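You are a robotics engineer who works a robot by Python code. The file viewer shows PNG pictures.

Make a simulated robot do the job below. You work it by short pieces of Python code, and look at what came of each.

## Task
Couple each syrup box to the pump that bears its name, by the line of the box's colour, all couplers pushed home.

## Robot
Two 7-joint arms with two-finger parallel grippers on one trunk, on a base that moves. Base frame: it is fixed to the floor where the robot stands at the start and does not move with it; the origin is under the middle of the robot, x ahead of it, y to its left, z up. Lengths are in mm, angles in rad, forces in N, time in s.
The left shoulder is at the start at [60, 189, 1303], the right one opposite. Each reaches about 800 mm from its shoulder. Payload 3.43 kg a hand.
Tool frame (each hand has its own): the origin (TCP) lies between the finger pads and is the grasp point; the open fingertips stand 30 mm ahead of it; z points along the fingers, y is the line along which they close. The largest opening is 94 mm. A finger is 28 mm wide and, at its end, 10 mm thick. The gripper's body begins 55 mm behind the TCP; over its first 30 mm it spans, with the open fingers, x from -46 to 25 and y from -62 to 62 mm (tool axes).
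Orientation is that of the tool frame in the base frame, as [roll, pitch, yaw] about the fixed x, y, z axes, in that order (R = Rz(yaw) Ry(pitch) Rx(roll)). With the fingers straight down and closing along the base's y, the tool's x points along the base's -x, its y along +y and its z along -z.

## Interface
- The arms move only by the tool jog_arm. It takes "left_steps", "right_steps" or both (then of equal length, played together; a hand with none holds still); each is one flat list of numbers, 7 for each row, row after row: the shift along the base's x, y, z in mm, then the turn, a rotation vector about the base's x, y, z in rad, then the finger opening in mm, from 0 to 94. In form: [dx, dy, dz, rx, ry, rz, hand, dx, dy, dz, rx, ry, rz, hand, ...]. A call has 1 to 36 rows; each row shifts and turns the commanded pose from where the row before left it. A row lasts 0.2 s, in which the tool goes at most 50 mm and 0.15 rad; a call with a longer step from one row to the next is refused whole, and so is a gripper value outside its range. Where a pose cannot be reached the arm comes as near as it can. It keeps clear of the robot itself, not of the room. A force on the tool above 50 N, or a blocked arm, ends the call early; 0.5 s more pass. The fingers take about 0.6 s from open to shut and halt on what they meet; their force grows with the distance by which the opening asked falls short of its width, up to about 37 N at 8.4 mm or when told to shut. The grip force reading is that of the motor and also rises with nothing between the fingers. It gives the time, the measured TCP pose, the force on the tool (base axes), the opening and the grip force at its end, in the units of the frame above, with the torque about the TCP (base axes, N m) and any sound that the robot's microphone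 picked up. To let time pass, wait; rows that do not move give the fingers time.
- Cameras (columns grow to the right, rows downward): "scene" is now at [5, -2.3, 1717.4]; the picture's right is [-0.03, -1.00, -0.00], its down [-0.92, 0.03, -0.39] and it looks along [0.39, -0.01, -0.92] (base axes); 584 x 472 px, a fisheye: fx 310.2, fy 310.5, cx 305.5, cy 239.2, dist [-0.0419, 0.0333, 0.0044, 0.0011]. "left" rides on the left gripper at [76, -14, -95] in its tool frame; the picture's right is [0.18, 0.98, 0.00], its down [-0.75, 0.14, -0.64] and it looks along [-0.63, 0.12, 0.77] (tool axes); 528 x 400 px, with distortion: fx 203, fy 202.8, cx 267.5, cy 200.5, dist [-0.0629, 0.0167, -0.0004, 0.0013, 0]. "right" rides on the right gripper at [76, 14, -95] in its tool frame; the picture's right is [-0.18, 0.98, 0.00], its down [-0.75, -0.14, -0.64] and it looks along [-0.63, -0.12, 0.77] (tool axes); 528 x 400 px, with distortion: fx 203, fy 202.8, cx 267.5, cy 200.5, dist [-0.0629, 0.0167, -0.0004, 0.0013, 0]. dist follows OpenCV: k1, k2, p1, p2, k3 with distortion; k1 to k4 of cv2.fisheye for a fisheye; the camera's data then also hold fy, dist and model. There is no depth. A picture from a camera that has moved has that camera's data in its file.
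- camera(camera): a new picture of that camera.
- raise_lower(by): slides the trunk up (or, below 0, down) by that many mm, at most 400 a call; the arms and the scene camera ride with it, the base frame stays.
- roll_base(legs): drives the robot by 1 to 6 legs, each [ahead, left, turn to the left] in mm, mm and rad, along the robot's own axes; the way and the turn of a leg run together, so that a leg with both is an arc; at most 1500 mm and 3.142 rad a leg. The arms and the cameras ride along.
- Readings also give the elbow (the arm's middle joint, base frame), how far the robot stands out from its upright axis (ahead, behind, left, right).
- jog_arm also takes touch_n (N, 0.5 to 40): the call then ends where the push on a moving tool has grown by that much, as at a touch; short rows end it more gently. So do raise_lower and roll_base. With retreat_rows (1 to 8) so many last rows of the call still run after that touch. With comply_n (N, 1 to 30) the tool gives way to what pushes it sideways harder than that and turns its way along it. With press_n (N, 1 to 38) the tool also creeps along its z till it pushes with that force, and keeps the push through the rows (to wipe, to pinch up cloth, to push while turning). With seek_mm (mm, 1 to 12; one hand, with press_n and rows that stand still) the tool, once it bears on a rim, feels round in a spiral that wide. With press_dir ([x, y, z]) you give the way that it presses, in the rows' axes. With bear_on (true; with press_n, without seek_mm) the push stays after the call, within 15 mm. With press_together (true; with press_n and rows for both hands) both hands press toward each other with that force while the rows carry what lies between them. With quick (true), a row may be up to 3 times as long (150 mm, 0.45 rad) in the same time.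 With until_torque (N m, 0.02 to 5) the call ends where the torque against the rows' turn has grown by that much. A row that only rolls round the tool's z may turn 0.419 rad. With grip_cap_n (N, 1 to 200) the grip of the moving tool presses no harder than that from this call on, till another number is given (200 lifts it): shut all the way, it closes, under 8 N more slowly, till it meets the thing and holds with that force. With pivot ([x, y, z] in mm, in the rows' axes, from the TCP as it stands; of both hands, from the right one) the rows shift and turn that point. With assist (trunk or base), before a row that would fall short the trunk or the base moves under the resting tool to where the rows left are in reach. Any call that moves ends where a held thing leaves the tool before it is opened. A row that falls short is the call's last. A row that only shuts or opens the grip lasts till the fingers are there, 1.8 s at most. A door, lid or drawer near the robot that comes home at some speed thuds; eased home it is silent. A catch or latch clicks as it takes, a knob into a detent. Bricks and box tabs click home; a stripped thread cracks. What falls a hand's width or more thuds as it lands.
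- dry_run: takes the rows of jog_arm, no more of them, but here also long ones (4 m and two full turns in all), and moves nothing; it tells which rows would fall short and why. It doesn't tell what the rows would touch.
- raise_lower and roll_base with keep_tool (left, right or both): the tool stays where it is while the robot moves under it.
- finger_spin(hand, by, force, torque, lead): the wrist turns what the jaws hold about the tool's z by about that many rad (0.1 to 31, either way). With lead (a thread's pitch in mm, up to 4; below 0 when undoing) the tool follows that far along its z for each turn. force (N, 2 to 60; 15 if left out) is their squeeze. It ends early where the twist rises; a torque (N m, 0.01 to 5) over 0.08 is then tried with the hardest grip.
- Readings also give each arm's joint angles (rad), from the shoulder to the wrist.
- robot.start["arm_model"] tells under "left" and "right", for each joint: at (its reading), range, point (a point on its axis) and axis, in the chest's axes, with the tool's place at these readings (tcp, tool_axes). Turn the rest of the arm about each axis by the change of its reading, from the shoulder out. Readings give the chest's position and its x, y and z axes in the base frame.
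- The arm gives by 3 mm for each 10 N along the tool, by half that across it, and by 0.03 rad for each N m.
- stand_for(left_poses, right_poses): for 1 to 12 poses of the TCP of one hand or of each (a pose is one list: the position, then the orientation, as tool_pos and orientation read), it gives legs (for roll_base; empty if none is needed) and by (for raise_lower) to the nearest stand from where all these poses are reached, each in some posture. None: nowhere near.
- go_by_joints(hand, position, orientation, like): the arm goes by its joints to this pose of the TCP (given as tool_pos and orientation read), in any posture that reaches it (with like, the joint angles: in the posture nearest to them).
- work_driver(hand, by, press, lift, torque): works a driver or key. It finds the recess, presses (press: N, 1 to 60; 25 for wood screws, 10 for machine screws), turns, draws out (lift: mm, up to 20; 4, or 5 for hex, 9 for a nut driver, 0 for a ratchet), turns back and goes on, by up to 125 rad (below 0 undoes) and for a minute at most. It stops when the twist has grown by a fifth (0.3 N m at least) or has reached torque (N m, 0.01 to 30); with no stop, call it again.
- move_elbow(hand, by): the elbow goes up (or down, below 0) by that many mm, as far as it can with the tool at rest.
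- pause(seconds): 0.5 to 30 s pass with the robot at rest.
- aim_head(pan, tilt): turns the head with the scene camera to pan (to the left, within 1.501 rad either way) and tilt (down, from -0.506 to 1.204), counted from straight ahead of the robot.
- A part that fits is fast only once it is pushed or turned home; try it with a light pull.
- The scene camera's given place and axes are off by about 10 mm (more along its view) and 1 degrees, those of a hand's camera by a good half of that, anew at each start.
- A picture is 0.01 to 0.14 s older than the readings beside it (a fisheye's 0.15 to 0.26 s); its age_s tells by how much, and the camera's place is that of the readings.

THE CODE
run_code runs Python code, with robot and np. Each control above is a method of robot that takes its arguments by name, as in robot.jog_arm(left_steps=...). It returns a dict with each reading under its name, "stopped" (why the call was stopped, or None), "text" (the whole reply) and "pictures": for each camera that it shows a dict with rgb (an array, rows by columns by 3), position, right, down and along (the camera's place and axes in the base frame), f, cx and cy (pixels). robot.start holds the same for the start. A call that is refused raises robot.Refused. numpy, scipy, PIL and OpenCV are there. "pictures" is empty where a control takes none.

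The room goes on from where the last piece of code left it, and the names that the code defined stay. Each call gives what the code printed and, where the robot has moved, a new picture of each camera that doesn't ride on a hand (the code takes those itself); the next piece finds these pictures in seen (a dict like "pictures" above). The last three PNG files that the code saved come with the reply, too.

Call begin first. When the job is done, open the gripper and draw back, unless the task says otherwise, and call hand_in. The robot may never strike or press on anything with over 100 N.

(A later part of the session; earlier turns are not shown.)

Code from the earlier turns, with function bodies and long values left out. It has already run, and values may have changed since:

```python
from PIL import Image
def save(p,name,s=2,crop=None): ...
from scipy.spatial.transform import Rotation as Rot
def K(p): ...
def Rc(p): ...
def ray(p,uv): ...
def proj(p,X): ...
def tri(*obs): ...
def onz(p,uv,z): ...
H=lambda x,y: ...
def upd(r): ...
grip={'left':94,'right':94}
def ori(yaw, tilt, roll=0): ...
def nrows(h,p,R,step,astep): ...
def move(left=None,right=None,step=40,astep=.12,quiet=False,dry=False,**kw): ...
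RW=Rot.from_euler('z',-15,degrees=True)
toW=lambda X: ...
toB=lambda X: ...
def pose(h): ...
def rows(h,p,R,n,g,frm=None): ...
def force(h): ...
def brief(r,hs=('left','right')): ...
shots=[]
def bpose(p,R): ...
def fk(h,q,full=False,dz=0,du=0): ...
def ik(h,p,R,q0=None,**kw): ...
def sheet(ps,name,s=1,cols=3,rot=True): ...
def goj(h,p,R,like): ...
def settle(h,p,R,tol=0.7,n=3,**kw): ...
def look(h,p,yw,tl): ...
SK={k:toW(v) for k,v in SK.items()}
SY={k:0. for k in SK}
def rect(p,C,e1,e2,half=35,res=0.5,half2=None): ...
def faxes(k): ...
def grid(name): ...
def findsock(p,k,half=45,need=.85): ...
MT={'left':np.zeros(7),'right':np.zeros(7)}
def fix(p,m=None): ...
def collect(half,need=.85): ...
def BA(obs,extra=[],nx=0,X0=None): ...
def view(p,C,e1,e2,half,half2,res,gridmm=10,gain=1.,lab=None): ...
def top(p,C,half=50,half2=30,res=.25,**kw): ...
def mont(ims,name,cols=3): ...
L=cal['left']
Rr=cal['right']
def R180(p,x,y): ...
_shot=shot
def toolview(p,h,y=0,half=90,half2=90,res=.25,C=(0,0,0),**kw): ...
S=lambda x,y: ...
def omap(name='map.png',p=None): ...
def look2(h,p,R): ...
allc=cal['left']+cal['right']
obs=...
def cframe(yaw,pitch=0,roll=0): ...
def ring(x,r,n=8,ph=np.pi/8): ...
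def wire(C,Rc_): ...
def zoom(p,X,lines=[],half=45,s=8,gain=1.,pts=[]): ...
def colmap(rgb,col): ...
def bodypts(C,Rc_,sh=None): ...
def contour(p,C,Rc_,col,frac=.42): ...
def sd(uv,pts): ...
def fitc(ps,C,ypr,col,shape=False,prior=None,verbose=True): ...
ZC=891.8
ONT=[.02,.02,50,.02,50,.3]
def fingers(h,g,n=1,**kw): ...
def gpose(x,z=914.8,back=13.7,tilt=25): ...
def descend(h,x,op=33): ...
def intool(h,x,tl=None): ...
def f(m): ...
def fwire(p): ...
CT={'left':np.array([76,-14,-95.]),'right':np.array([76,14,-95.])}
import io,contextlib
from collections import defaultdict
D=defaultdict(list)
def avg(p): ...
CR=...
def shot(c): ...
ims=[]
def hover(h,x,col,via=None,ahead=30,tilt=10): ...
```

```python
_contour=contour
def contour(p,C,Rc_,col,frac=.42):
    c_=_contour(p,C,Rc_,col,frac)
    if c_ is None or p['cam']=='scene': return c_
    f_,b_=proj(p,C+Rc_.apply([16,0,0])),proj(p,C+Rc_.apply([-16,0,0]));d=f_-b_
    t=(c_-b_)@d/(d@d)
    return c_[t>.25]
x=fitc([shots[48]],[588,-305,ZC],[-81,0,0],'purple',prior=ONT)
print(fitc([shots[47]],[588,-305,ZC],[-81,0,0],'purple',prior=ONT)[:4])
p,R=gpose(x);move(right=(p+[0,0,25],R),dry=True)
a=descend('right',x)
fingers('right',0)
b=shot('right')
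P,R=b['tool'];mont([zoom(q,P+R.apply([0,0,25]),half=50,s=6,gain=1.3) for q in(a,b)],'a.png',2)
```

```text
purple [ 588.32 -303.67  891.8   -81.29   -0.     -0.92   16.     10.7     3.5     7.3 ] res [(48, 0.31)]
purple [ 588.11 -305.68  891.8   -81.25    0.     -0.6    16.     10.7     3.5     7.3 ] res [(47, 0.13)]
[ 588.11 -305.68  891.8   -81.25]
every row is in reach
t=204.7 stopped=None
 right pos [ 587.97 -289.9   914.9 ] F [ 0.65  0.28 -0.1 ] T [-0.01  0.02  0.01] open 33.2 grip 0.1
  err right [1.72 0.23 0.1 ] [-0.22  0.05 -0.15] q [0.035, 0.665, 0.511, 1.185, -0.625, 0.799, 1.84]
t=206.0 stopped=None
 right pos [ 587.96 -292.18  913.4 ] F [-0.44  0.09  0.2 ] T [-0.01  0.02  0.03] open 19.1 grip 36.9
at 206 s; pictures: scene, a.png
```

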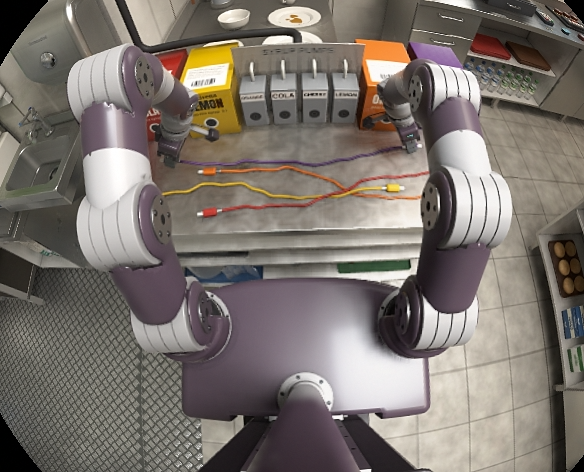

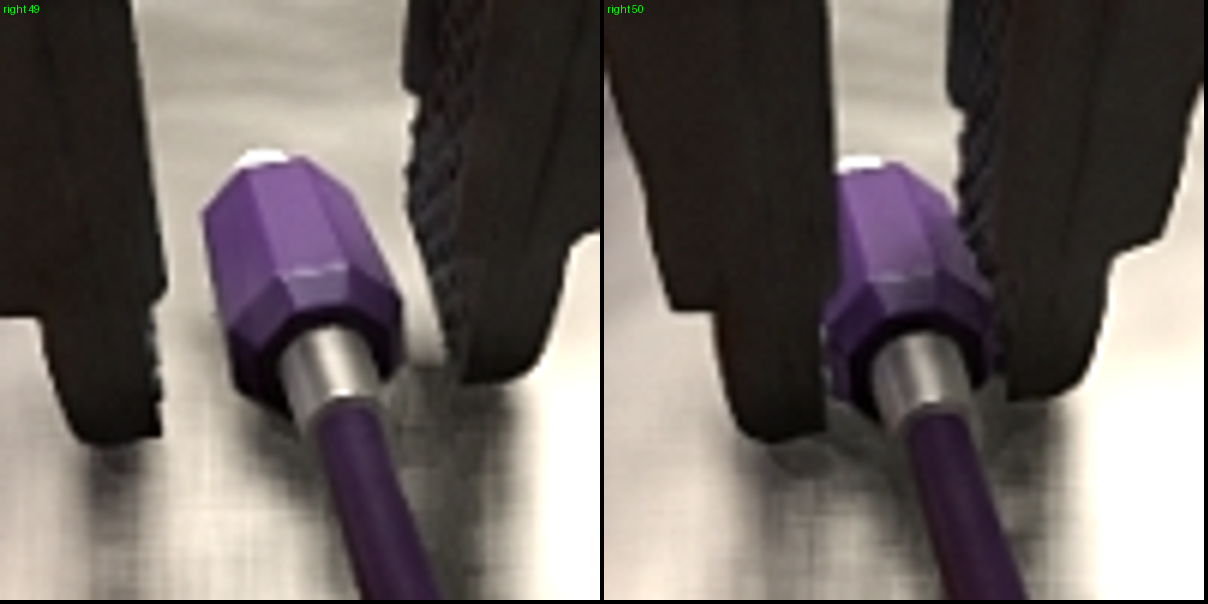

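```python
move(left=([520,310,990],ori(80,25)),right=([575,-285,960],ori(-80,25)),step=15)
move(left=([530,270,1060],ori(55,25)),right=([550,-290,1060],ori(-55,25)),step=20,astep=.08)
move(left=([540,110,1090],ori(25,25)),right=([550,-360,1090],ori(-25,25)),step=20,astep=.08)
move(left=([565,-34,1050],ori(1.4,25)),right=([570,-415,1050],ori(1.6,25)),step=20,astep=.08)
a=shot('left');b=shot('right');sheet([a,b],'b.png',1.5,2);c=omap()
```

```text
t=207.3 stopped=None
 left pos [518.14 309.14 991.8 ] F [-0.64  0.45  0.2 ] T [ 0.04 -0.02  0.01] open 19.2 grip 37.1
 right pos [ 573.73 -282.74  961.  ] F [ 0.15 -0.17 -0.2 ] T [-0.02  0.01  0.01] open 19.1 grip 37.1
  err left [-1.86 -0.86  1.8 ] [0.1  0.33 0.11] q [0.086, 0.468, 0.223, 1.728, -0.667, 0.723, 1.812]
  err right [-1.27  2.26  1.  ] [ 0.02 -0.02  0.04] q [0.023, 0.517, 0.513, 1.288, -0.597, 0.826, 1.791]
t=209.5 stopped=None
 left pos [ 531.49  268.61 1059.7 ] F [ 0.54 -0.48 -0.9 ] T [ 0.01  0.01 -0.04] open 19.2 grip 36.7
 right pos [ 550.62 -290.38 1059.7 ] F [ 0.55  0.25 -0.1 ] T [-0.02  0.01 -0.04] open 19.1 grip 37.3
  err left [ 1.49 -1.39 -0.3 ] [-0.37  0.1   0.02] q [0.026, 0.314, 0.15, 1.805, -0.557, 0.681, 1.335]
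  err right [ 0.62 -0.38 -0.3 ] [ 0.17 -0.11  0.27] q [0.079, 0.206, 0.459, 1.522, -0.506, 0.731, 1.227]
t=212.7 stopped=None
 left pos [ 538.68  110.8  1089.7 ] F [-0.18  0.68 -0.5 ] T [-0.04 -0.01  0.  ] open 19.2 grip 36.7
 right pos [ 549.2  -360.44 1088.9 ] F [-0.34  0.12 -0.8 ] T [-0.03  0.02 -0.03] open 19.1 grip 36.8
  err left [-1.32  0.8  -0.3 ] [ 0.04 -0.02 -0.44] q [-0.305, 0.269, 0.12, 1.791, -0.466, 0.677, 1.054]
  err right [-0.8  -0.44 -1.1 ] [ 0.11  0.03 -0.1 ] q [0.354, 0.185, 0.368, 1.566, -0.066, 0.588, 0.138]
t=214.9 stopped=None
 left pos [ 566.56  -32.68 1050.  ] F [1.2  0.53 0.  ] T [-0.01 -0.01  0.01] open 19.2 grip 37.2
 right pos [ 569.82 -413.82 1052.1 ] F [ 0.23  0.68 -0.8 ] T [-0.   -0.03  0.03] open 19.1 grip 37.2
  err left [1.56 1.32 0.  ] [-0.13 -0.1   0.5 ] q [-0.534, 0.506, 0.115, 1.562, -0.398, 0.613, 0.848]
  err right [-0.18  1.18  2.1 ] [-0.29  0.01 -0.35] q [0.538, 0.38, 0.379, 1.377, 0.367, 0.658, -0.808]
at 215 s; pictures: scene, b.png, map.png
```

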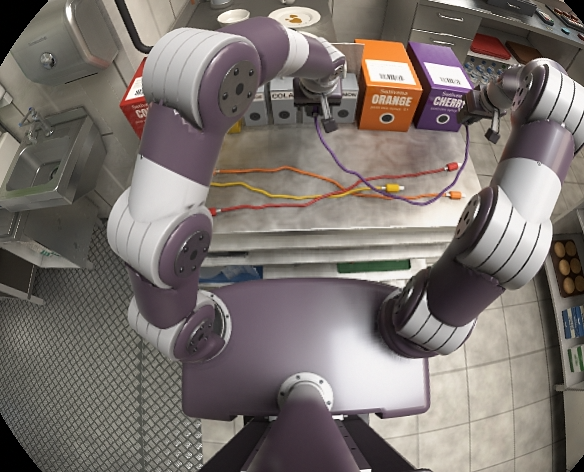

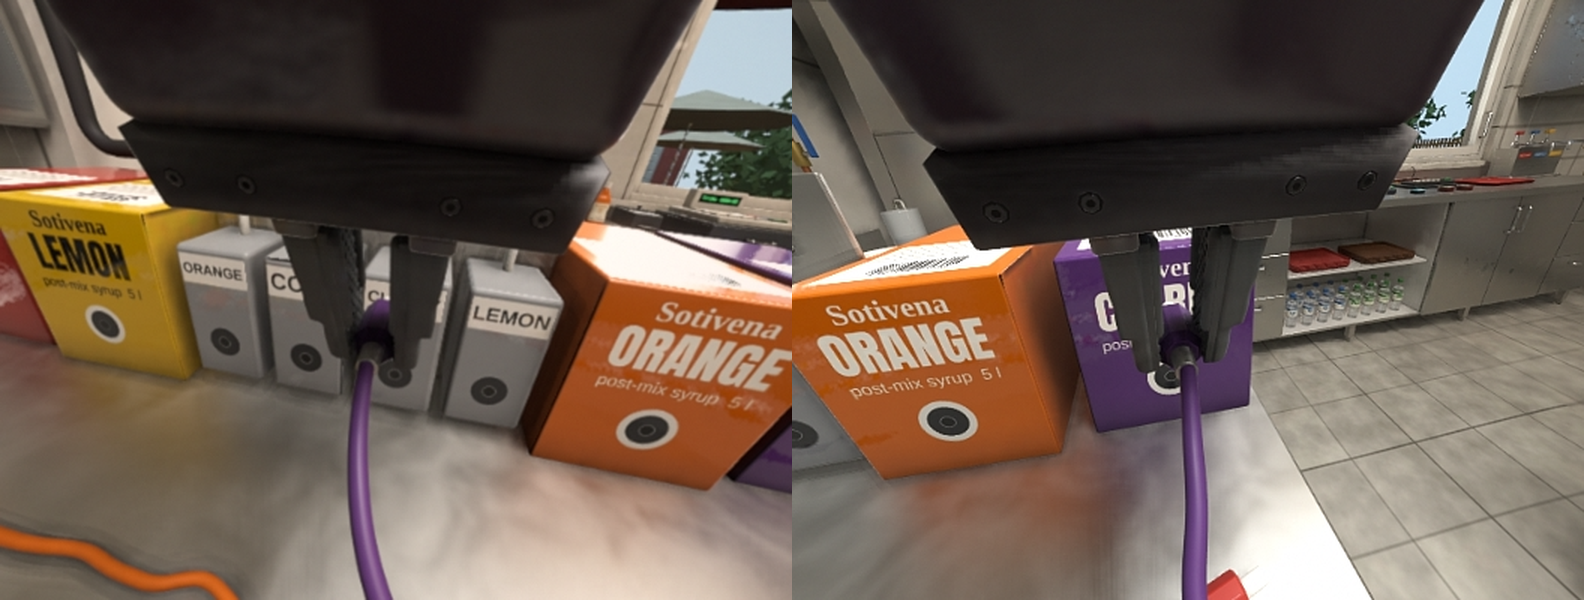

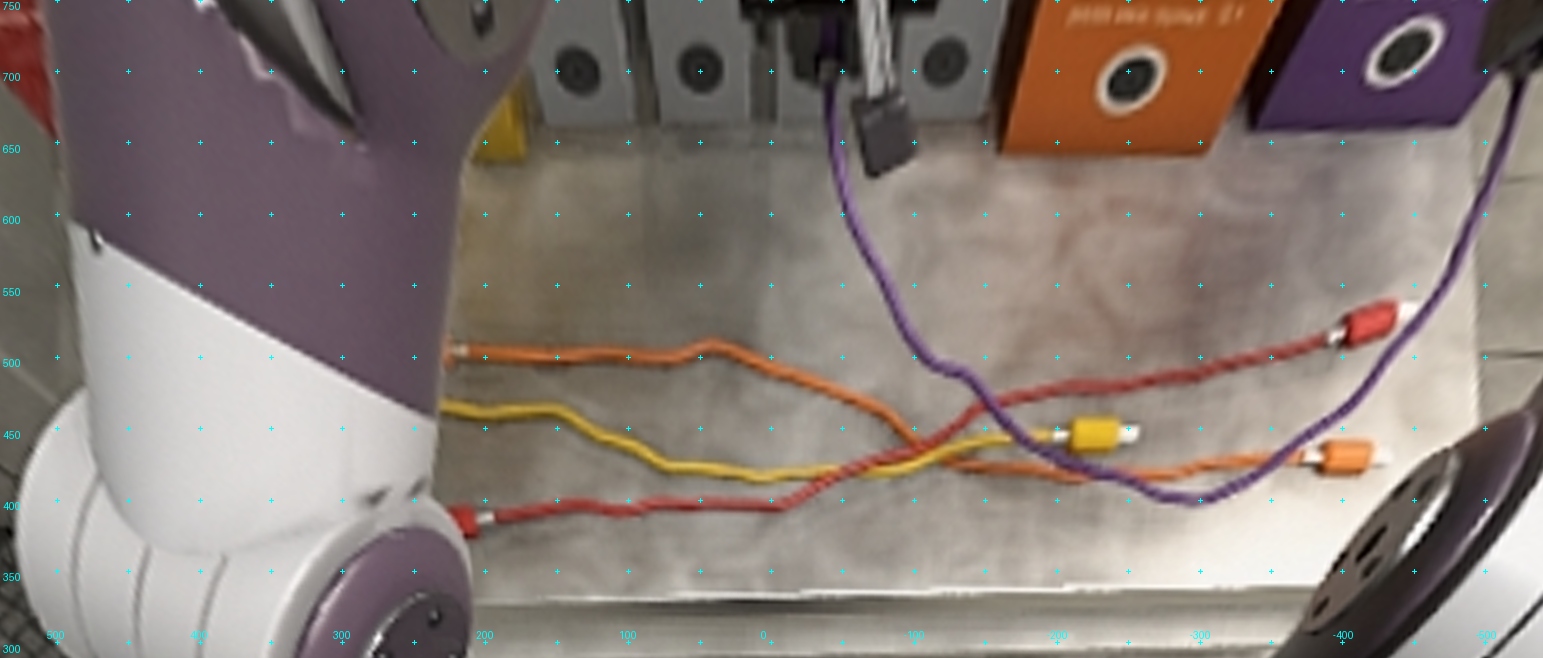

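```python
print([(p['id'],p['cam']) for p in shots[40:]])
def inhand(p,lines=[],gain=1.5,half=32,s=8):
    P,R=p['tool'];return zoom(p,P+R.apply([3,0,25]),lines,half=half,s=s,gain=gain)
mont([inhand(shots[41],gain=2),inhand(shots[42],gain=2),inhand(a,gain=2),inhand(shots[49]),inhand(shots[50]),inhand(b)],'a.png',3)
```

```text
[(40, 'left'), (41, 'left'), (42, 'left'), (43, 'left'), (44, 'scene'), (45, 'scene'), (46, 'scene'), (47, 'right'), (48, 'right'), (49, 'right'), (50, 'right'), (51, 'left'), (52, 'right'), (53, 'scene')]
at 215 s; pictures: a.png
```

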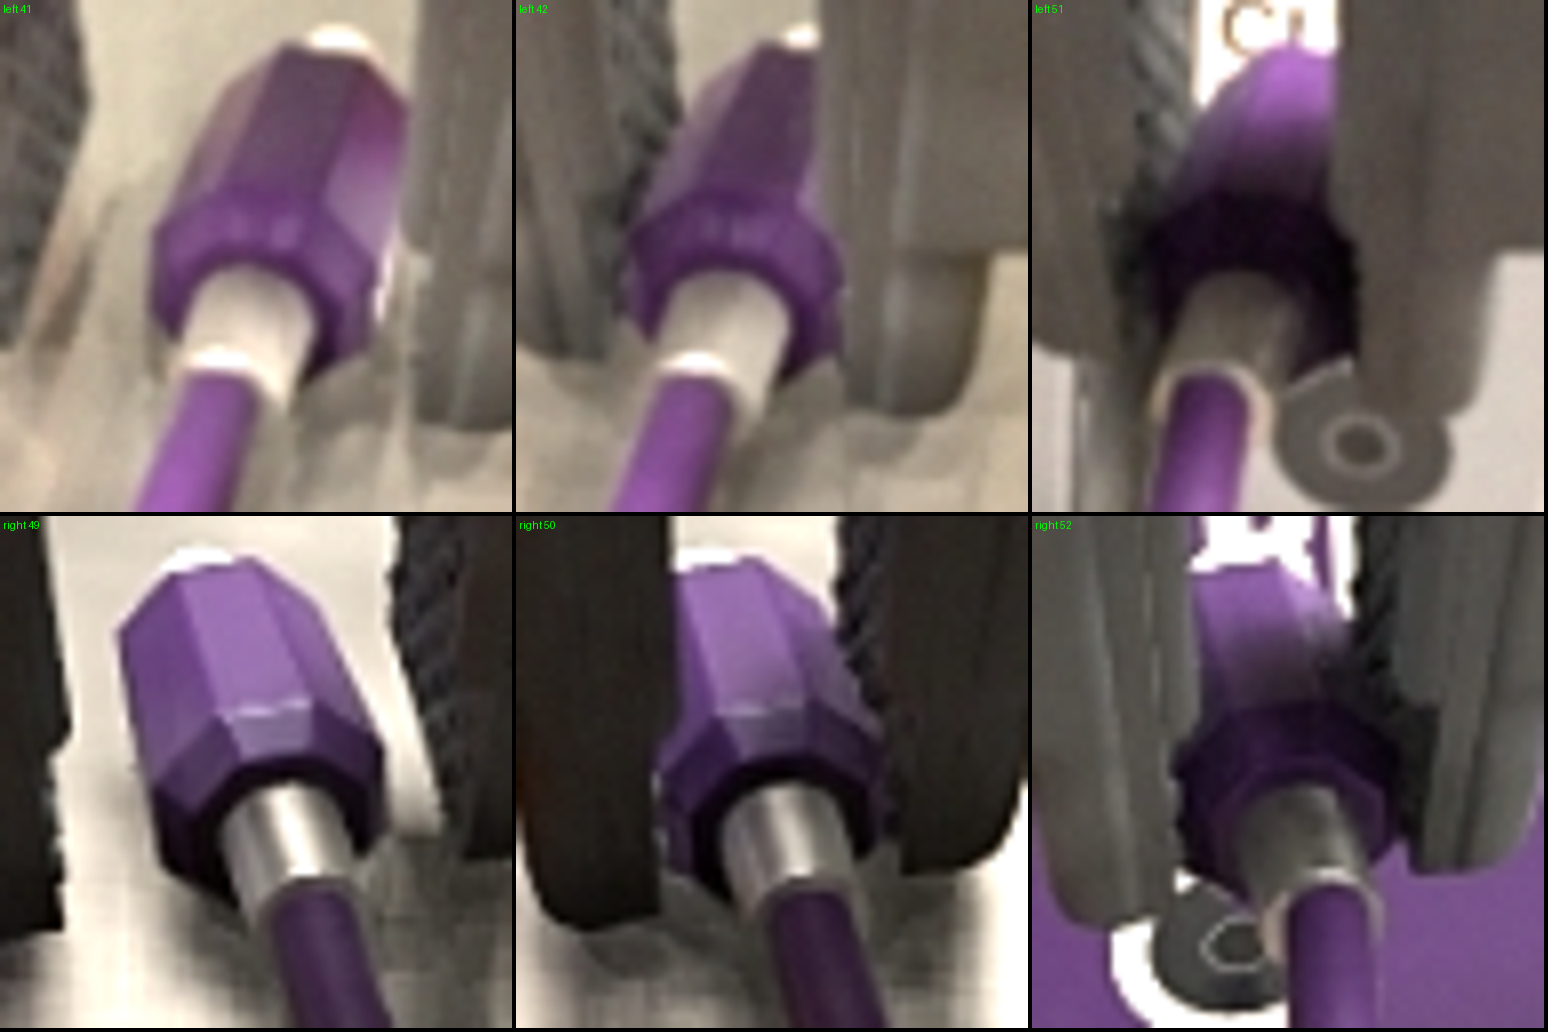

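```python
HOLD={}
def sethold(h,p,uv,side,zc=ZC):
    # uv: front corner of the top flat (side=+1: the coupler's left one), picture taken at the pick
    P,R=p['tool'];d=R.apply([-1,0,0]);yaw=np.degrees(np.arctan2(d[1],d[0]));Rc_=cframe(yaw)
    C=onz(p,uv,zc+9.9)-Rc_.apply([16,side*4.1,9.9])
    HOLD[h]=(R.inv().apply(C-P),R.inv()*Rc_);print(h,'centre in tool',HOLD[h][0],'world',C,'tcp',P)
def held(p,h=None):
    h=h or p['cam'];P,R=p['tool'];return P+R.apply(HOLD[h][0]),R*HOLD[h][1]
sethold('left',shots[42],shots[42]['unz'](246,42),1)
sethold('right',shots[50],shots[50]['unz'](753-516,558-516),-1)
mont([inhand(q,wire(*held(q)),gain=1.8) for q in(shots[42],a,shots[50],b)],'a.png',2)
```

```text
left centre in tool [-0.72  0.86 25.94] world [558.85 244.23 891.8 ] tcp [561.25 232.97 915.08]
right centre in tool [ 1.81  1.31 22.88] world [ 590.41 -298.47  891.8 ] tcp [ 587.95 -290.67  913.28]
at 215 s; pictures: a.png
```

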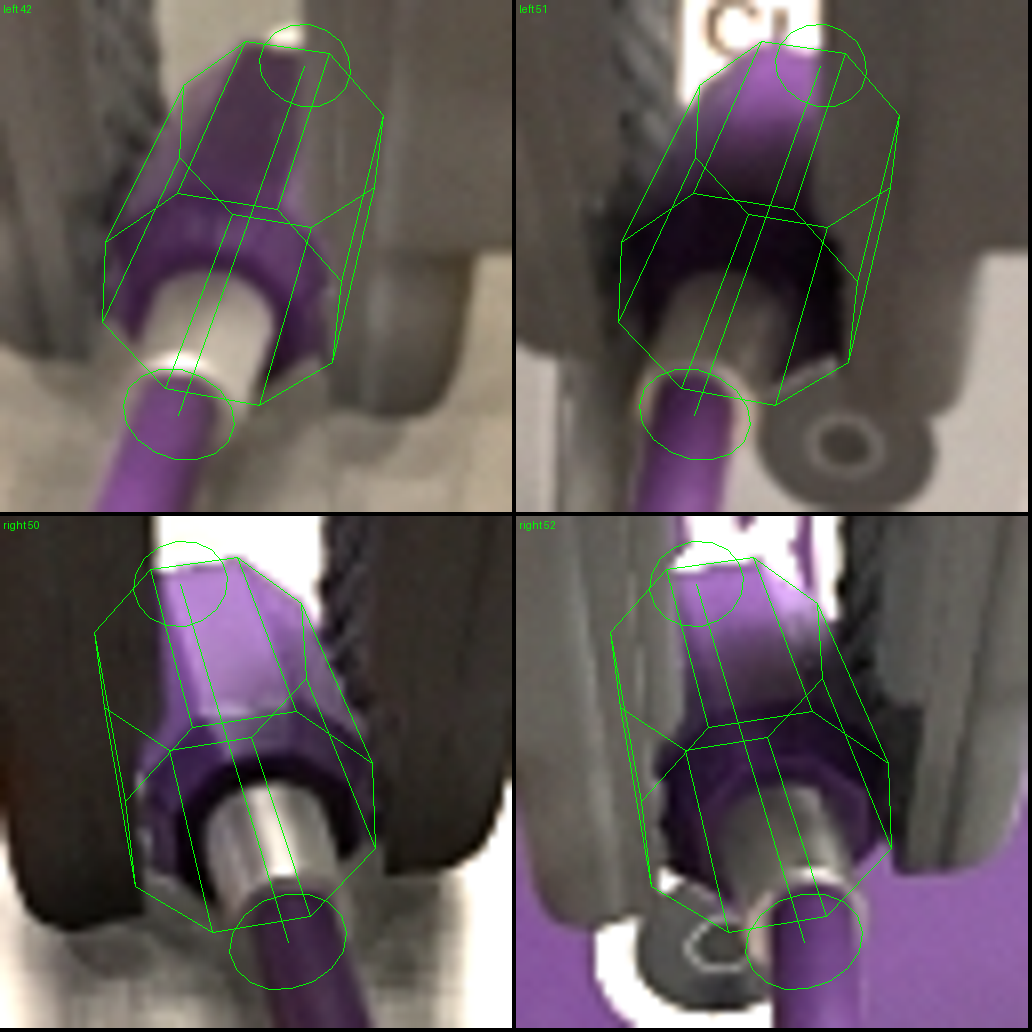

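```python
def sethold2(h,p,uv,side,dz=24.):
    sethold(h,p,uv,side,zc=p['tool'][0][2]-dz)
uvL=shots[42]['unz'](246,42);uvR=shots[50]['unz'](753-516,558-516)
sethold2('left',shots[42],uvL,1);sethold2('right',shots[50],uvR,-1)
def nrm(k): y=np.radians(SY[k]);return np.array([np.cos(y),np.sin(y),0])
def tipof(h,tl=None):
    P,R=tl or pose(h);return P+R.apply(HOLD[h][0]+HOLD[h][1].apply([32,0,0]))
def before(h,k,d,off=(0,0,0)):
    R=cframe(SY[k])*HOLD[h][1].inv()
    return SK[k]-d*nrm(k)+np.array(off)-R.apply(HOLD[h][0]+HOLD[h][1].apply([32,0,0])),R
def circ(k,r,X=None):
    e1,e2=faxes(k);t=np.linspace(0,2*np.pi,33);return (SK[k] if X is None else X)+r*(np.outer(np.cos(t),e1)+np.outer(np.sin(t),e2))
def aim(h,k,name='a.png',gain=1.5):
    upd(robot.pause(seconds=.5));p=shot(h);T=tipof(h,p['tool']);n=nrm(k);d=(SK[k]-T)@n;Q=T+d*n
    print('dist',d,'aim point - socket',Q-SK[k])
    mont([view(p,SK[k],*faxes(k),half=30,half2=30,res=.1,gain=gain,gridmm=5),zoom(p,T,wire(*held(p))+[circ(k,15),circ(k,5.5)],half=43,s=7,gain=gain)],name,2)
    return p,Q
def rel(h,d,step=5,g=None,**kw):
    d=np.array(d,float);n=max(1,int(np.ceil(np.linalg.norm(d)/step)));g=grip[h] if g is None else g;grip[h]=g
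    r=upd(robot.jog_arm(**{h+'_steps':[float(x) for x in list(RW.apply(d/n))+[0,0,0,g]]*n},**kw));brief(r,[h]);return r
p,R=before('left','pCHERRY',28);print(p)
move(left=(p,R),step=15,touch_n=6)
a,Q=aim('left','pCHERRY')
```

```text
left centre in tool [-1.73  1.09 27.2 ] world [558.43 245.62 891.08] tcp [561.25 232.97 915.08]
right centre in tool [-1.84  0.65 27.37] world [ 590.53 -303.72  889.28] tcp [ 587.95 -290.67  913.28]
[587.43 -37.15 958.74]
t=219.2 stopped=None
 left pos [585.97 -37.1  959.5 ] F [-1.24 -0.02 -0.2 ] T [-0.02 -0.04 -0.01] open 19.2 grip 37.2
  err left [-1.46  0.05  0.76] [-0.05 -0.23 -0.38] q [-0.518, 0.675, 0.204, 1.484, -0.517, 0.447, 0.963]
dist 28.50488929011355 aim point - socket [ 0.02 -0.63  0.86]
at 220 s; pictures: scene, a.png
```

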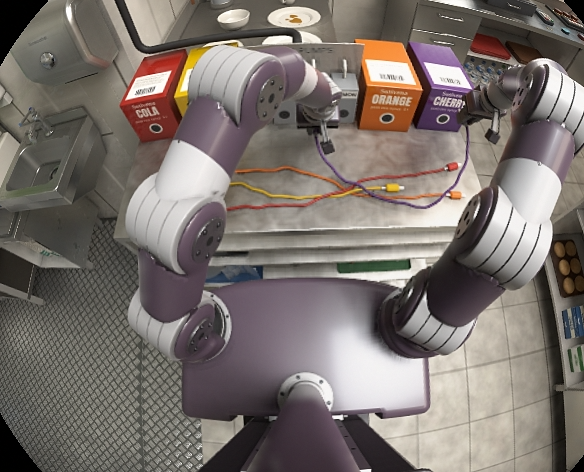

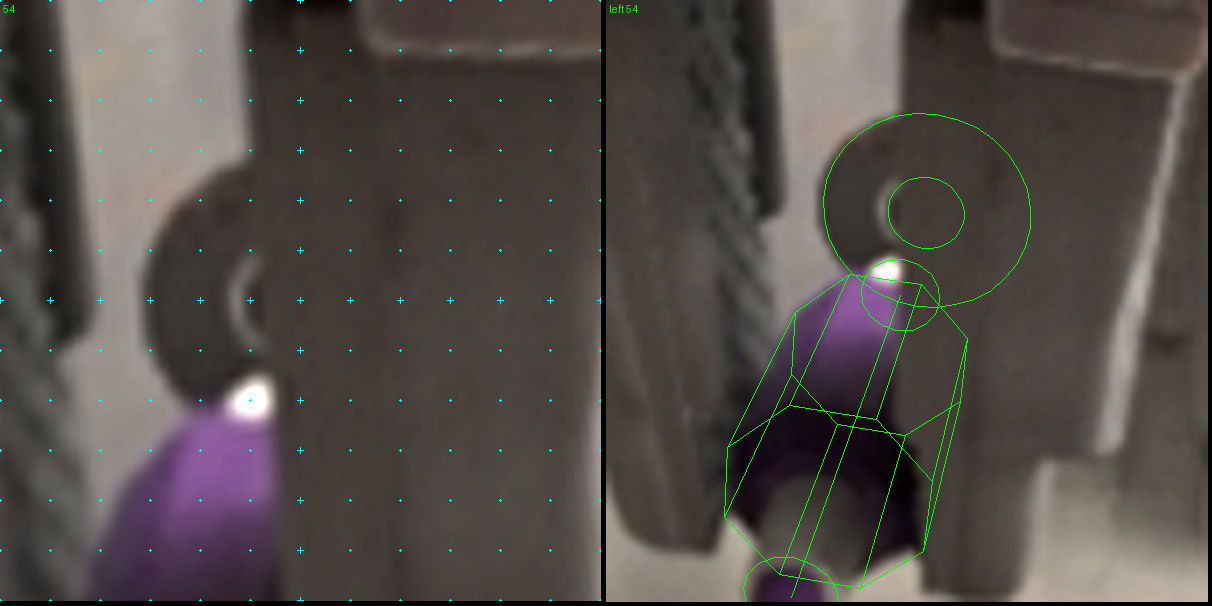

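```python
k='pCHERRY';n=nrm(k)
def depth(h,k): 
    e=tipof(h)-SK[k];d=e@nrm(k);print('depth %.1f'%d,'side',e-d*nrm(k));return d
rel('left',n*22+[0,1.4,-.7],step=5,touch_n=5);depth('left',k)
r=rel('left',n*18,step=1.5,touch_n=6);depth('left',k);print(r['text'])
```

```text
t=221.1 stopped=None
 left pos [608.82 -35.85 959.1 ] F [-0.3   0.75 -0.1 ] T [-0.02 -0.01  0.03] open 19.2 grip 37.2
depth -6.5 side [-0.01  0.55  0.45]
t=223.9 stopped=stopped in row 12 (left hand): the force on the tool changed by as much as was asked; the commanded pose now lies on the row's line, as far along as the tool got
 left pos [622.8  -36.24 959.7 ] F [ 0.63  1.51 -0.2 ] T [0.07 0.01 0.13] open 19.2 grip 36.5
depth 7.4 side [-0.    0.17  1.05]
time: 223.9
left_tool_pos: [701.2, -133.2, 959.7]
left_orientation: [3.139, 0.432, 2.905]
left_ft_force: [1.0, 1.3, -0.2]
left_torque: [0.07, -0.01, 0.13]
left_opening: 19.2
left_grip_force: 36.5
left_joint angles: [-0.483, 0.791, 0.141, 1.342, -0.419, 0.524, 0.831]
left_elbow: [447.1, 43.0, 1293.7]
right_tool_pos: [552.0, -484.0, 1052.1]
right_orientation: [-3.138, 0.435, 2.904]
right_ft_force: [-0.1, 0.3, 0.2]
right_torque: [-0.01, 0.0, -0.02]
right_opening: 19.1
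right_grip_force: 36.8
right_joint angles: [0.539, 0.38, 0.38, 1.377, 0.368, 0.656, -0.808]
right_elbow: [291.0, -284.5, 1356.5]
left joints allow a turn about the tool's z of: [3.84, -2.094]
trunk travel left (down, up): [-689.0, 301.0]
robot x, y, heading: [147.4, 51.7, -0.256]
stands out: [607.0, 259.0, 276.0, 471.0]
chest position: [148.2, 49.4, 1115.8]
chest axes: [[0.9674, -0.2532, -0.0018], [0.2532, 0.9674, 0.001], [0.0015, -0.0014, 1.0]]
head pan, tilt: [-0.03, 1.171]
stopped in row 12 (left hand): the force on the tool changed by as much as was asked; the commanded pose now lies on the row's line, as far along as the tool got
at 224 s; pictures: scene
```

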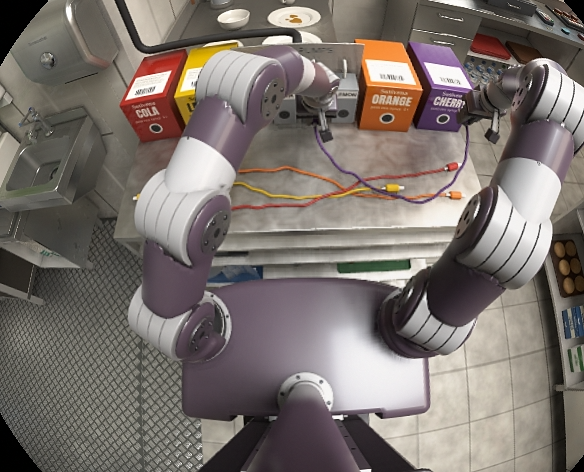

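```python
def extra(r):
    t=[l for l in r['text'].split('\n') if not any(l.startswith(s) for s in('time','left_','right_','trunk travel','robot x','stands out','chest','head pan','left joints','right joints'))]
    if t: print('  >>',' | '.join(t))
for i in range(8):
    r=rel('left',n*2,step=1,touch_n=25);extra(r);d=depth('left',k)
    if r['stopped'] or -force('left')@n>22: break
a=shot('left');sheet([a],'b.png',2,1)
```

```text
t=224.5 stopped=None
 left pos [622.87 -36.12 959.8 ] F [-2.35  1.03 -0.6 ] T [0.03 0.02 0.09] open 19.2 grip 37.0
depth 7.5 side [-0.    0.1   1.06]
t=225.2 stopped=None
 left pos [622.97 -36.09 960.  ] F [-7.32  1.04 -0.1 ] T [0.02 0.21 0.07] open 19.2 grip 37.0
depth 7.4 side [-0.    0.04  0.95]
t=225.9 stopped=None
 left pos [621.81 -35.26 959.8 ] F [-10.6    1.71   1.1 ] T [0.04 0.16 0.12] open 19.2 grip 37.1
depth 6.3 side [-0.03  1.2   0.8 ]
t=226.8 stopped=None
 left pos [625.9  -35.83 959.9 ] F [-10.31   0.24   3.5 ] T [0.02 0.12 0.1 ] open 19.2 grip 37.4
depth 10.4 side [-0.01  0.5   0.99]
t=227.4 stopped=None
 left pos [626.52 -35.45 960.3 ] F [-10.87  -1.57   1.  ] T [-0.02  0.16 -0.02] open 19.2 grip 37.1
  heard: snap
  >> heard: snap
depth 11.0 side [-0.01  0.55  1.25]
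t=228.2 stopped=None
 left pos [627.03 -35.42 960.6 ] F [-17.07  -0.43   0.7 ] T [-0.06  0.33 -0.05] open 19.2 grip 36.5
depth 11.4 side [-0.01  0.52  1.33]
t=228.8 stopped=None
 left pos [628.13 -35.64 959.3 ] F [-19.53  -2.85   0.8 ] T [-0.03  0.34 -0.05] open 19.2 grip 37.0
depth 12.4 side [-0.01  0.27 -0.02]
t=229.4 stopped=None
 left pos [628.15 -35.74 959.4 ] F [-23.62  -3.02   0.3 ] T [-0.04  0.42 -0.07] open 19.2 grip 36.8
depth 12.4 side [-0.01  0.22 -0.05]
at 229 s; pictures: scene, b.png
```

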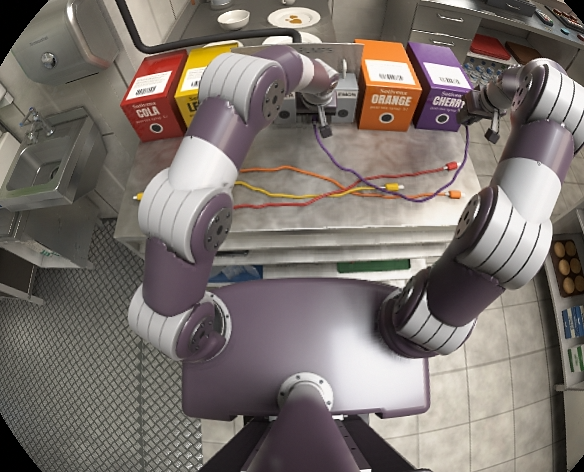

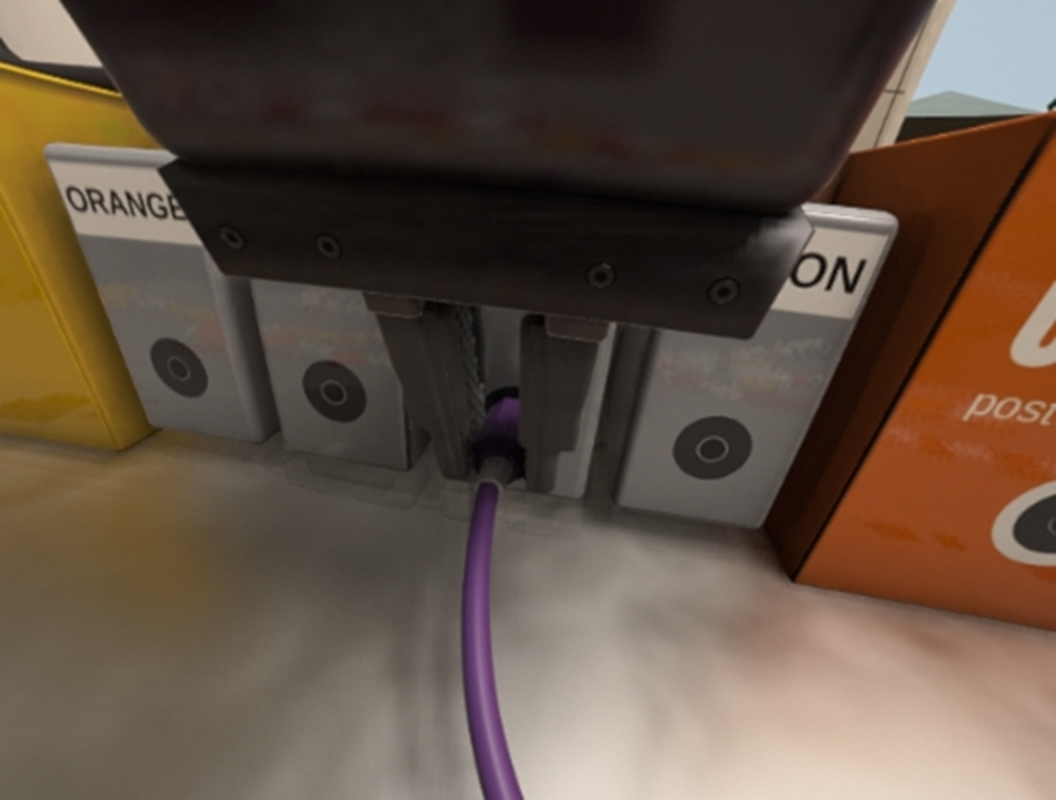

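```python
r=rel('left',-n*7,step=2);depth('left',k)
for i in range(4):
    r=rel('left',-n*1.5,step=1);extra(r);d=depth('left',k)
    r=upd(robot.pause(seconds=.5));print('mean F',force('left'))
    if force('left')@n>3: break
```

```text
t=230.4 stopped=None
 left pos [627.93 -35.69 959.1 ] F [-10.04  -0.41   3.  ] T [-0.02  0.25 -0.05] open 19.2 grip 37.7
depth 12.3 side [-0.01  0.24  0.  ]
t=230.9 stopped=None
 left pos [627.84 -35.72 959.  ] F [-5.3  2.   2.7] T [0.1  0.09 0.07] open 19.2 grip 37.0
depth 12.4 side [-0.01  0.47  0.13]
mean F [-5.53  0.17  2.7 ]
t=231.9 stopped=None
 left pos [627.74 -35.75 958.8 ] F [-4.26  0.83  2.2 ] T [0.04 0.11 0.02] open 19.2 grip 37.7
depth 12.3 side [-0.01  0.36  0.02]
mean F [-3.56  0.91  0.9 ]
t=232.9 stopped=None
 left pos [627.74 -35.75 958.8 ] F [-0.61  0.35 -0.6 ] T [-0.01  0.09  0.02] open 19.2 grip 36.6
depth 12.3 side [-0.01  0.36  0.02]
mean F [-1.05 -2.66 -1.6 ]
t=233.9 stopped=None
 left pos [626.54 -36.28 958.5 ] F [ 5.25 -0.66 -0.6 ] T [-0.02 -0.06 -0.05] open 19.2 grip 37.6
depth 11.3 side [ 0.01 -0.23  0.17]
mean F [ 5.15 -0.28 -0.5 ]
at 234 s; pictures: scene
```

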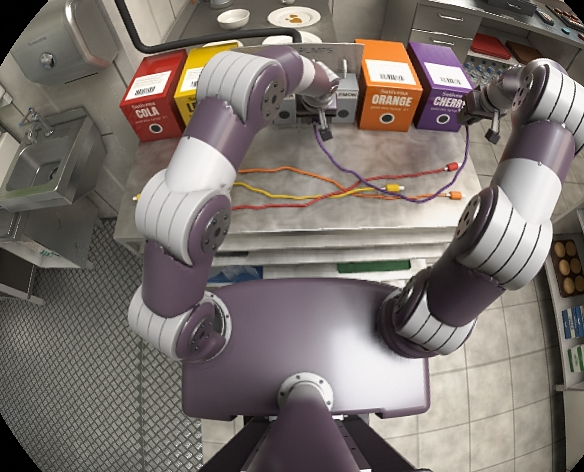

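```python
rel('left',n*7,step=2,touch_n=25);depth('left',k)
rel('left',-n*4.5,step=2);depth('left',k)
fingers('left',40)
rel('left',-n*25+[0,0,55],step=12)
move(left=([590,70,1010],ori(-45,15),94),dry=True)
move(left=([590,70,1010],ori(-45,15),94))
upd(robot.pause(seconds=.5));a=shot('left')
mont([top(a,SK[k],half=40,half2=50,res=.16,gain=1.4),Image.fromarray(a['rgb']).rotate(180).resize((825,625))],'a.png',2)
```

```text
t=235.4 stopped=None
 left pos [626.66 -36.35 958.8 ] F [-9.99 -0.19  3.4 ] T [-0.02  0.11  0.03] open 19.2 grip 37.1
depth 11.3 side [ 0.   -0.18  0.11]
t=236.3 stopped=None
 left pos [626.54 -36.28 958.6 ] F [-0.69  0.64  2.3 ] T [-0.02  0.01  0.01] open 19.2 grip 37.0
depth 11.3 side [ 0.   -0.14  0.18]
t=237.1 stopped=None
 left pos [628.28 -35.81 958.8 ] F [-0.49  0.28  0.8 ] T [-0.04 -0.02  0.03] open 40.0 grip 0.1
t=238.8 stopped=None
 left pos [ 601.08  -33.99 1014.3 ] F [-0.55 -0.25  0.  ] T [ 0.02  0.01 -0.02] open 40.0 grip 0.0
every row is in reach
t=240.8 stopped=None
 left pos [ 591.39   70.15 1009.7 ] F [-0.08  0.29 -0.8 ] T [-0.05  0.01 -0.01] open 93.9 grip 0.0
  err left [ 1.39  0.15 -0.3 ] [ 0.05  0.26 -0.18] q [-0.176, 0.606, 0.119, 1.485, 0.227, 0.731, -0.77]
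at 241 s; pictures: scene, a.png
```

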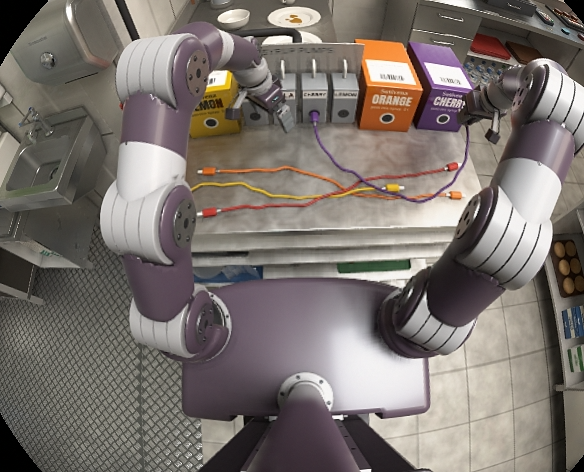

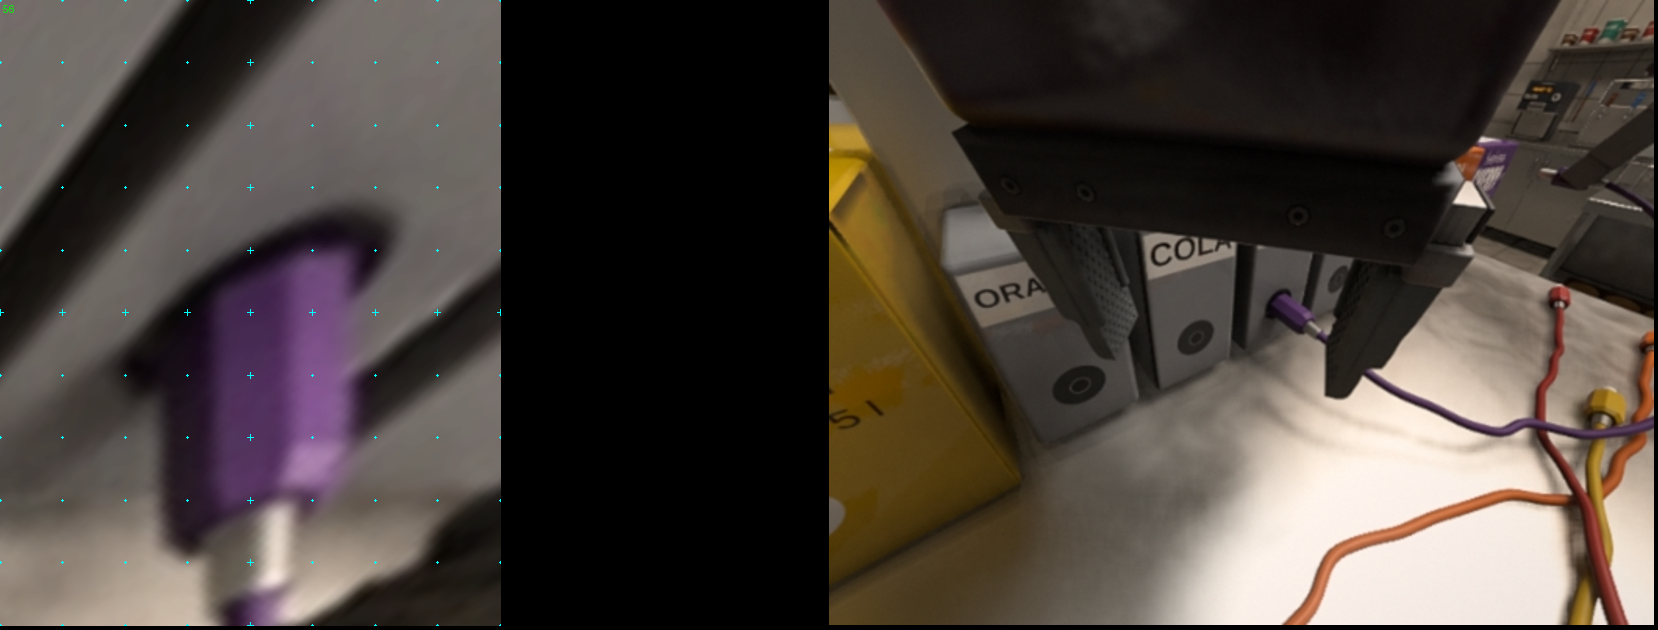

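```python
move(left=([500,250,1070],ori(0,20),60),quiet=True)
k='bCHERRY';n=nrm(k)
p,R=before('right',k,28);print(p)
move(right=(p+[0,0,40],R),step=15,touch_n=6,quiet=True)
move(right=(p,R),step=15,touch_n=6)
a,Q=aim('right',k)
```

```text
[ 596.01 -417.34  958.52]
t=248.2 stopped=None
 right pos [ 596.   -416.85  959.1 ] F [ 0.01 -0.41 -0.3 ] T [0.04 0.01 0.  ] open 19.1 grip 36.9
  err right [-0.01  0.49  0.58] [0.03 0.39 0.09] q [0.515, 0.588, 0.445, 1.262, 0.454, 0.511, -0.901]
dist 27.779114532430178 aim point - socket [-0.03  0.99  1.45]
at 249 s; pictures: scene, a.png
```

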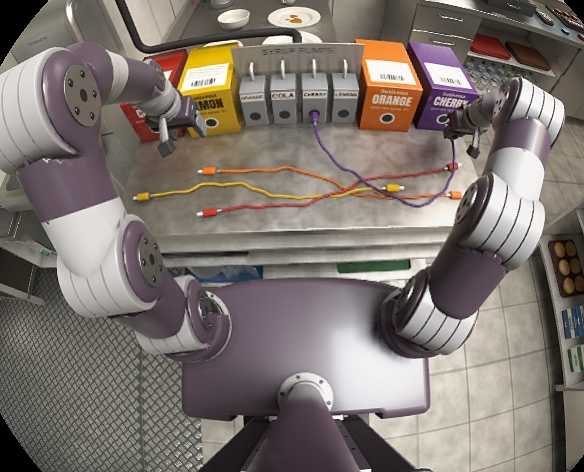

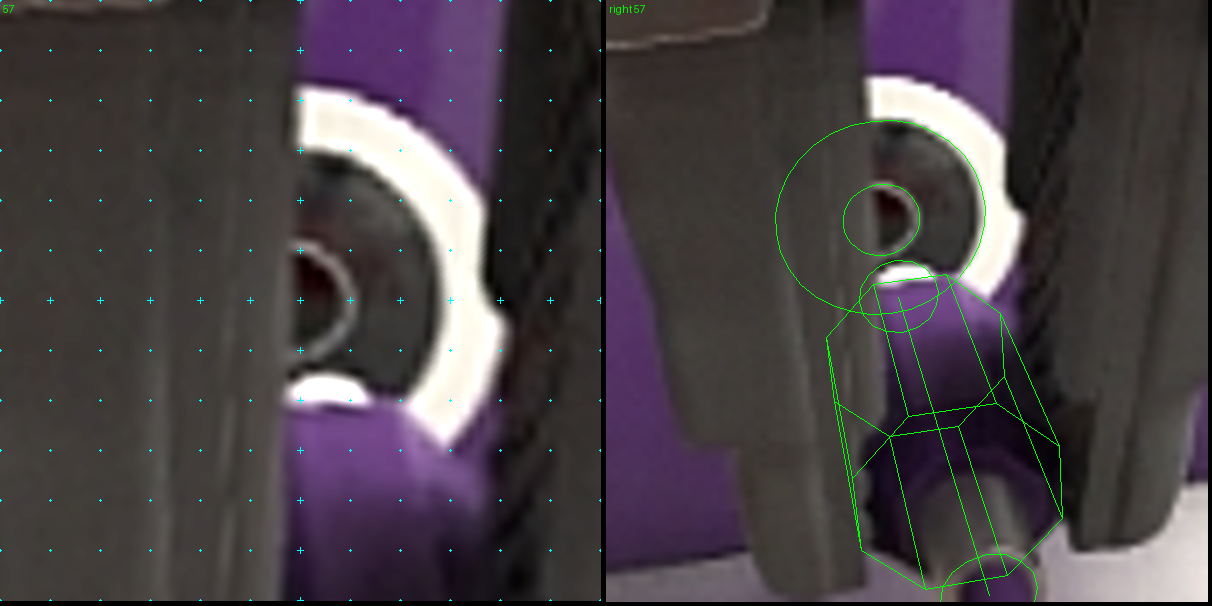

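```python
def enter(h,k,corr,d0):
    n=nrm(k)
    r=rel(h,n*(d0-7)+[0,corr[0],corr[1]],step=5,touch_n=5);depth(h,k)
    if r['stopped']: return False
    r=rel(h,n*17,step=1.5,touch_n=6);extra(r);return depth(h,k)
def home(h,k,fmax=17):
    n=nrm(k);snap=False
    for i in range(10):
        r=rel(h,n*2,step=1,touch_n=25);extra(r);d=depth(h,k)
        snap|='snap' in str(r.get('heard',''))
        F=-force(h)@n
        if r['stopped'] or F>24 or(snap and F>fmax): break
    return snap
d=enter('right',k,(-.2,-.9),27.8)
if d and d>4: print('snap',home('right',k))
```

```text
t=250.2 stopped=None
 right pos [ 618.12 -416.72  957.8 ] F [-0.68 -0.18 -0.2 ] T [ 0.01 -0.02  0.  ] open 19.1 grip 36.9
depth -6.1 side [-0.    0.1  -1.07]
t=252.8 stopped=stopped in row 10 (right hand): the force on the tool changed by as much as was asked; the commanded pose now lies on the row's line, as far along as the tool got
 right pos [ 628.28 -415.24  959.3 ] F [2.01 1.78 2.1 ] T [ 0.04 -0.18  0.02] open 19.1 grip 37.0
  >> stopped in row 10 (right hand): the force on the tool changed by as much as was asked; the commanded pose now lies on the row's line, as far along as the tool got
depth 4.3 side [-0.04  1.34  0.74]
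t=253.3 stopped=None
 right pos [ 628.4  -415.31  959.4 ] F [-1.52  1.04  3.  ] T [ 0.04 -0.09  0.04] open 19.1 grip 37.0
depth 4.3 side [-0.04  1.27  0.71]
t=254.2 stopped=None
 right pos [ 629.97 -416.13  959.9 ] F [-3.72  1.9   2.1 ] T [ 0.03 -0.01  0.03] open 19.1 grip 36.9
depth 5.8 side [-0.01  0.49  0.98]
t=254.8 stopped=None
 right pos [ 630.38 -416.12  959.8 ] F [-3.69  1.81  3.1 ] T [ 0.04 -0.03  0.04] open 19.1 grip 37.0
depth 6.2 side [-0.01  0.53  0.93]
t=255.5 stopped=None
 right pos [ 632.64 -416.04  960.2 ] F [-7.62  1.38  4.2 ] T [ 0.03 -0.02  0.06] open 19.1 grip 36.7
depth 8.4 side [-0.01  0.46  1.28]
t=256.1 stopped=None
 right pos [ 632.46 -415.77  959.7 ] F [-10.38   0.12   3.  ] T [-0.01  0.1  -0.04] open 19.1 grip 36.8
depth 8.2 side [-0.02  0.64  0.65]
t=256.8 stopped=None
 right pos [ 632.66 -416.13  960.2 ] F [-13.11  -0.92   3.6 ] T [-0.01  0.15 -0.03] open 19.1 grip 37.4
depth 8.4 side [-0.01  0.32  1.19]
t=257.5 stopped=None
 right pos [ 637.78 -414.76  959.2 ] F [-10.11  -3.23   3.8 ] T [-0.02  0.05 -0.12] open 19.1 grip 36.8
  heard: snap
  >> heard: snap
depth 13.6 side [-0.04  1.33  0.28]
t=258.2 stopped=None
 right pos [ 637.88 -414.74  959.3 ] F [-14.63  -2.57   4.8 ] T [-0.08  0.05 -0.1 ] open 19.1 grip 36.9
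depth 13.7 side [-0.04  1.4   0.29]
t=258.9 stopped=None
 right pos [ 638.03 -414.9   959.5 ] F [-21.87  -0.68   3.4 ] T [-0.07  0.18 -0.04] open 19.1 grip 37.0
depth 13.7 side [-0.04  1.44  0.22]
snap True
at 259 s; pictures: scene
```

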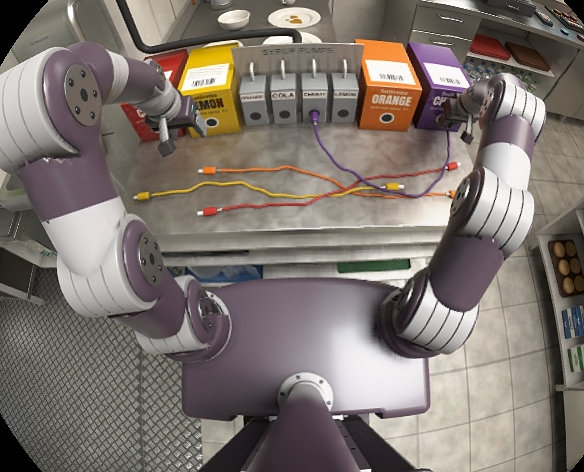

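```python
def finish(h,k):
    n=nrm(k);d0=depth(h,k)
    F=-force(h)@n;rel(h,-n*F/2.6,step=2)
    for i in range(4):
        upd(robot.pause(seconds=.5));F=force(h)@n
        if F>2.5: break
        r=rel(h,-n*1.3,step=1);extra(r)
    d=depth(h,k);print('pull',F)
    rel(h,n*(F+9)/2.6,step=2,touch_n=25);depth(h,k)
    rel(h,-n*(-force(h)@n)/2.6,step=2)
    if d<d0-2.5: print('CAME OUT?');return False
    fingers(h,40)
    rel(h,-n*25+[0,0,55],step=12);return True
def inspect(h,k,sg,name='a.png'):
    # look from the side sg (+1: from the left)
    move(**{h:(SK[k]+[-70,104*sg,75],ori(-45*sg,15),94)},quiet=True)
    upd(robot.pause(seconds=.5));a=shot(h)
    mont([top(a,SK[k],half=40,half2=50,res=.16,gain=1.4),Image.fromarray(a['rgb']).rotate(180).resize((825,625))],name,2)
if finish('right',k):
    inspect('right',k,1)
    move(right=([450,-450,1080],ori(0,20),60),quiet=True);omap()
```

```text
depth 13.7 side [-0.04  1.44  0.22]
t=260.3 stopped=None
 right pos [ 637.61 -414.91  958.9 ] F [-3.9  -0.53  4.3 ] T [-0.03 -0.07  0.04] open 19.1 grip 36.8
t=261.4 stopped=None
 right pos [ 637.59 -414.81  958.8 ] F [ 4.39 -2.86  1.1 ] T [-0.06 -0.21 -0.06] open 19.1 grip 37.3
depth 13.6 side [-0.04  1.36  0.29]
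pull 5.184030687748558
t=262.9 stopped=None
 right pos [ 637.86 -415.05  959.2 ] F [-10.36   0.02   2.2 ] T [-0.01 -0.01  0.02] open 19.1 grip 37.2
depth 13.7 side [-0.04  1.36  0.29]
t=263.6 stopped=None
 right pos [ 637.76 -415.08  959.1 ] F [-2.21  0.13  1.3 ] T [ 0.06 -0.02  0.02] open 19.1 grip 36.7
t=264.1 stopped=None
 right pos [ 638.2  -416.72  959.5 ] F [-0.03  0.51 -0.4 ] T [-0.03 -0.01 -0.04] open 40.1 grip 0.0
t=265.7 stopped=None
 right pos [ 612.11 -414.39 1013.7 ] F [-0.16  0.58 -0.3 ] T [ 0.03 -0.02 -0.01] open 40.1 grip 0.1
at 270 s; pictures: scene, a.png, map.png
```

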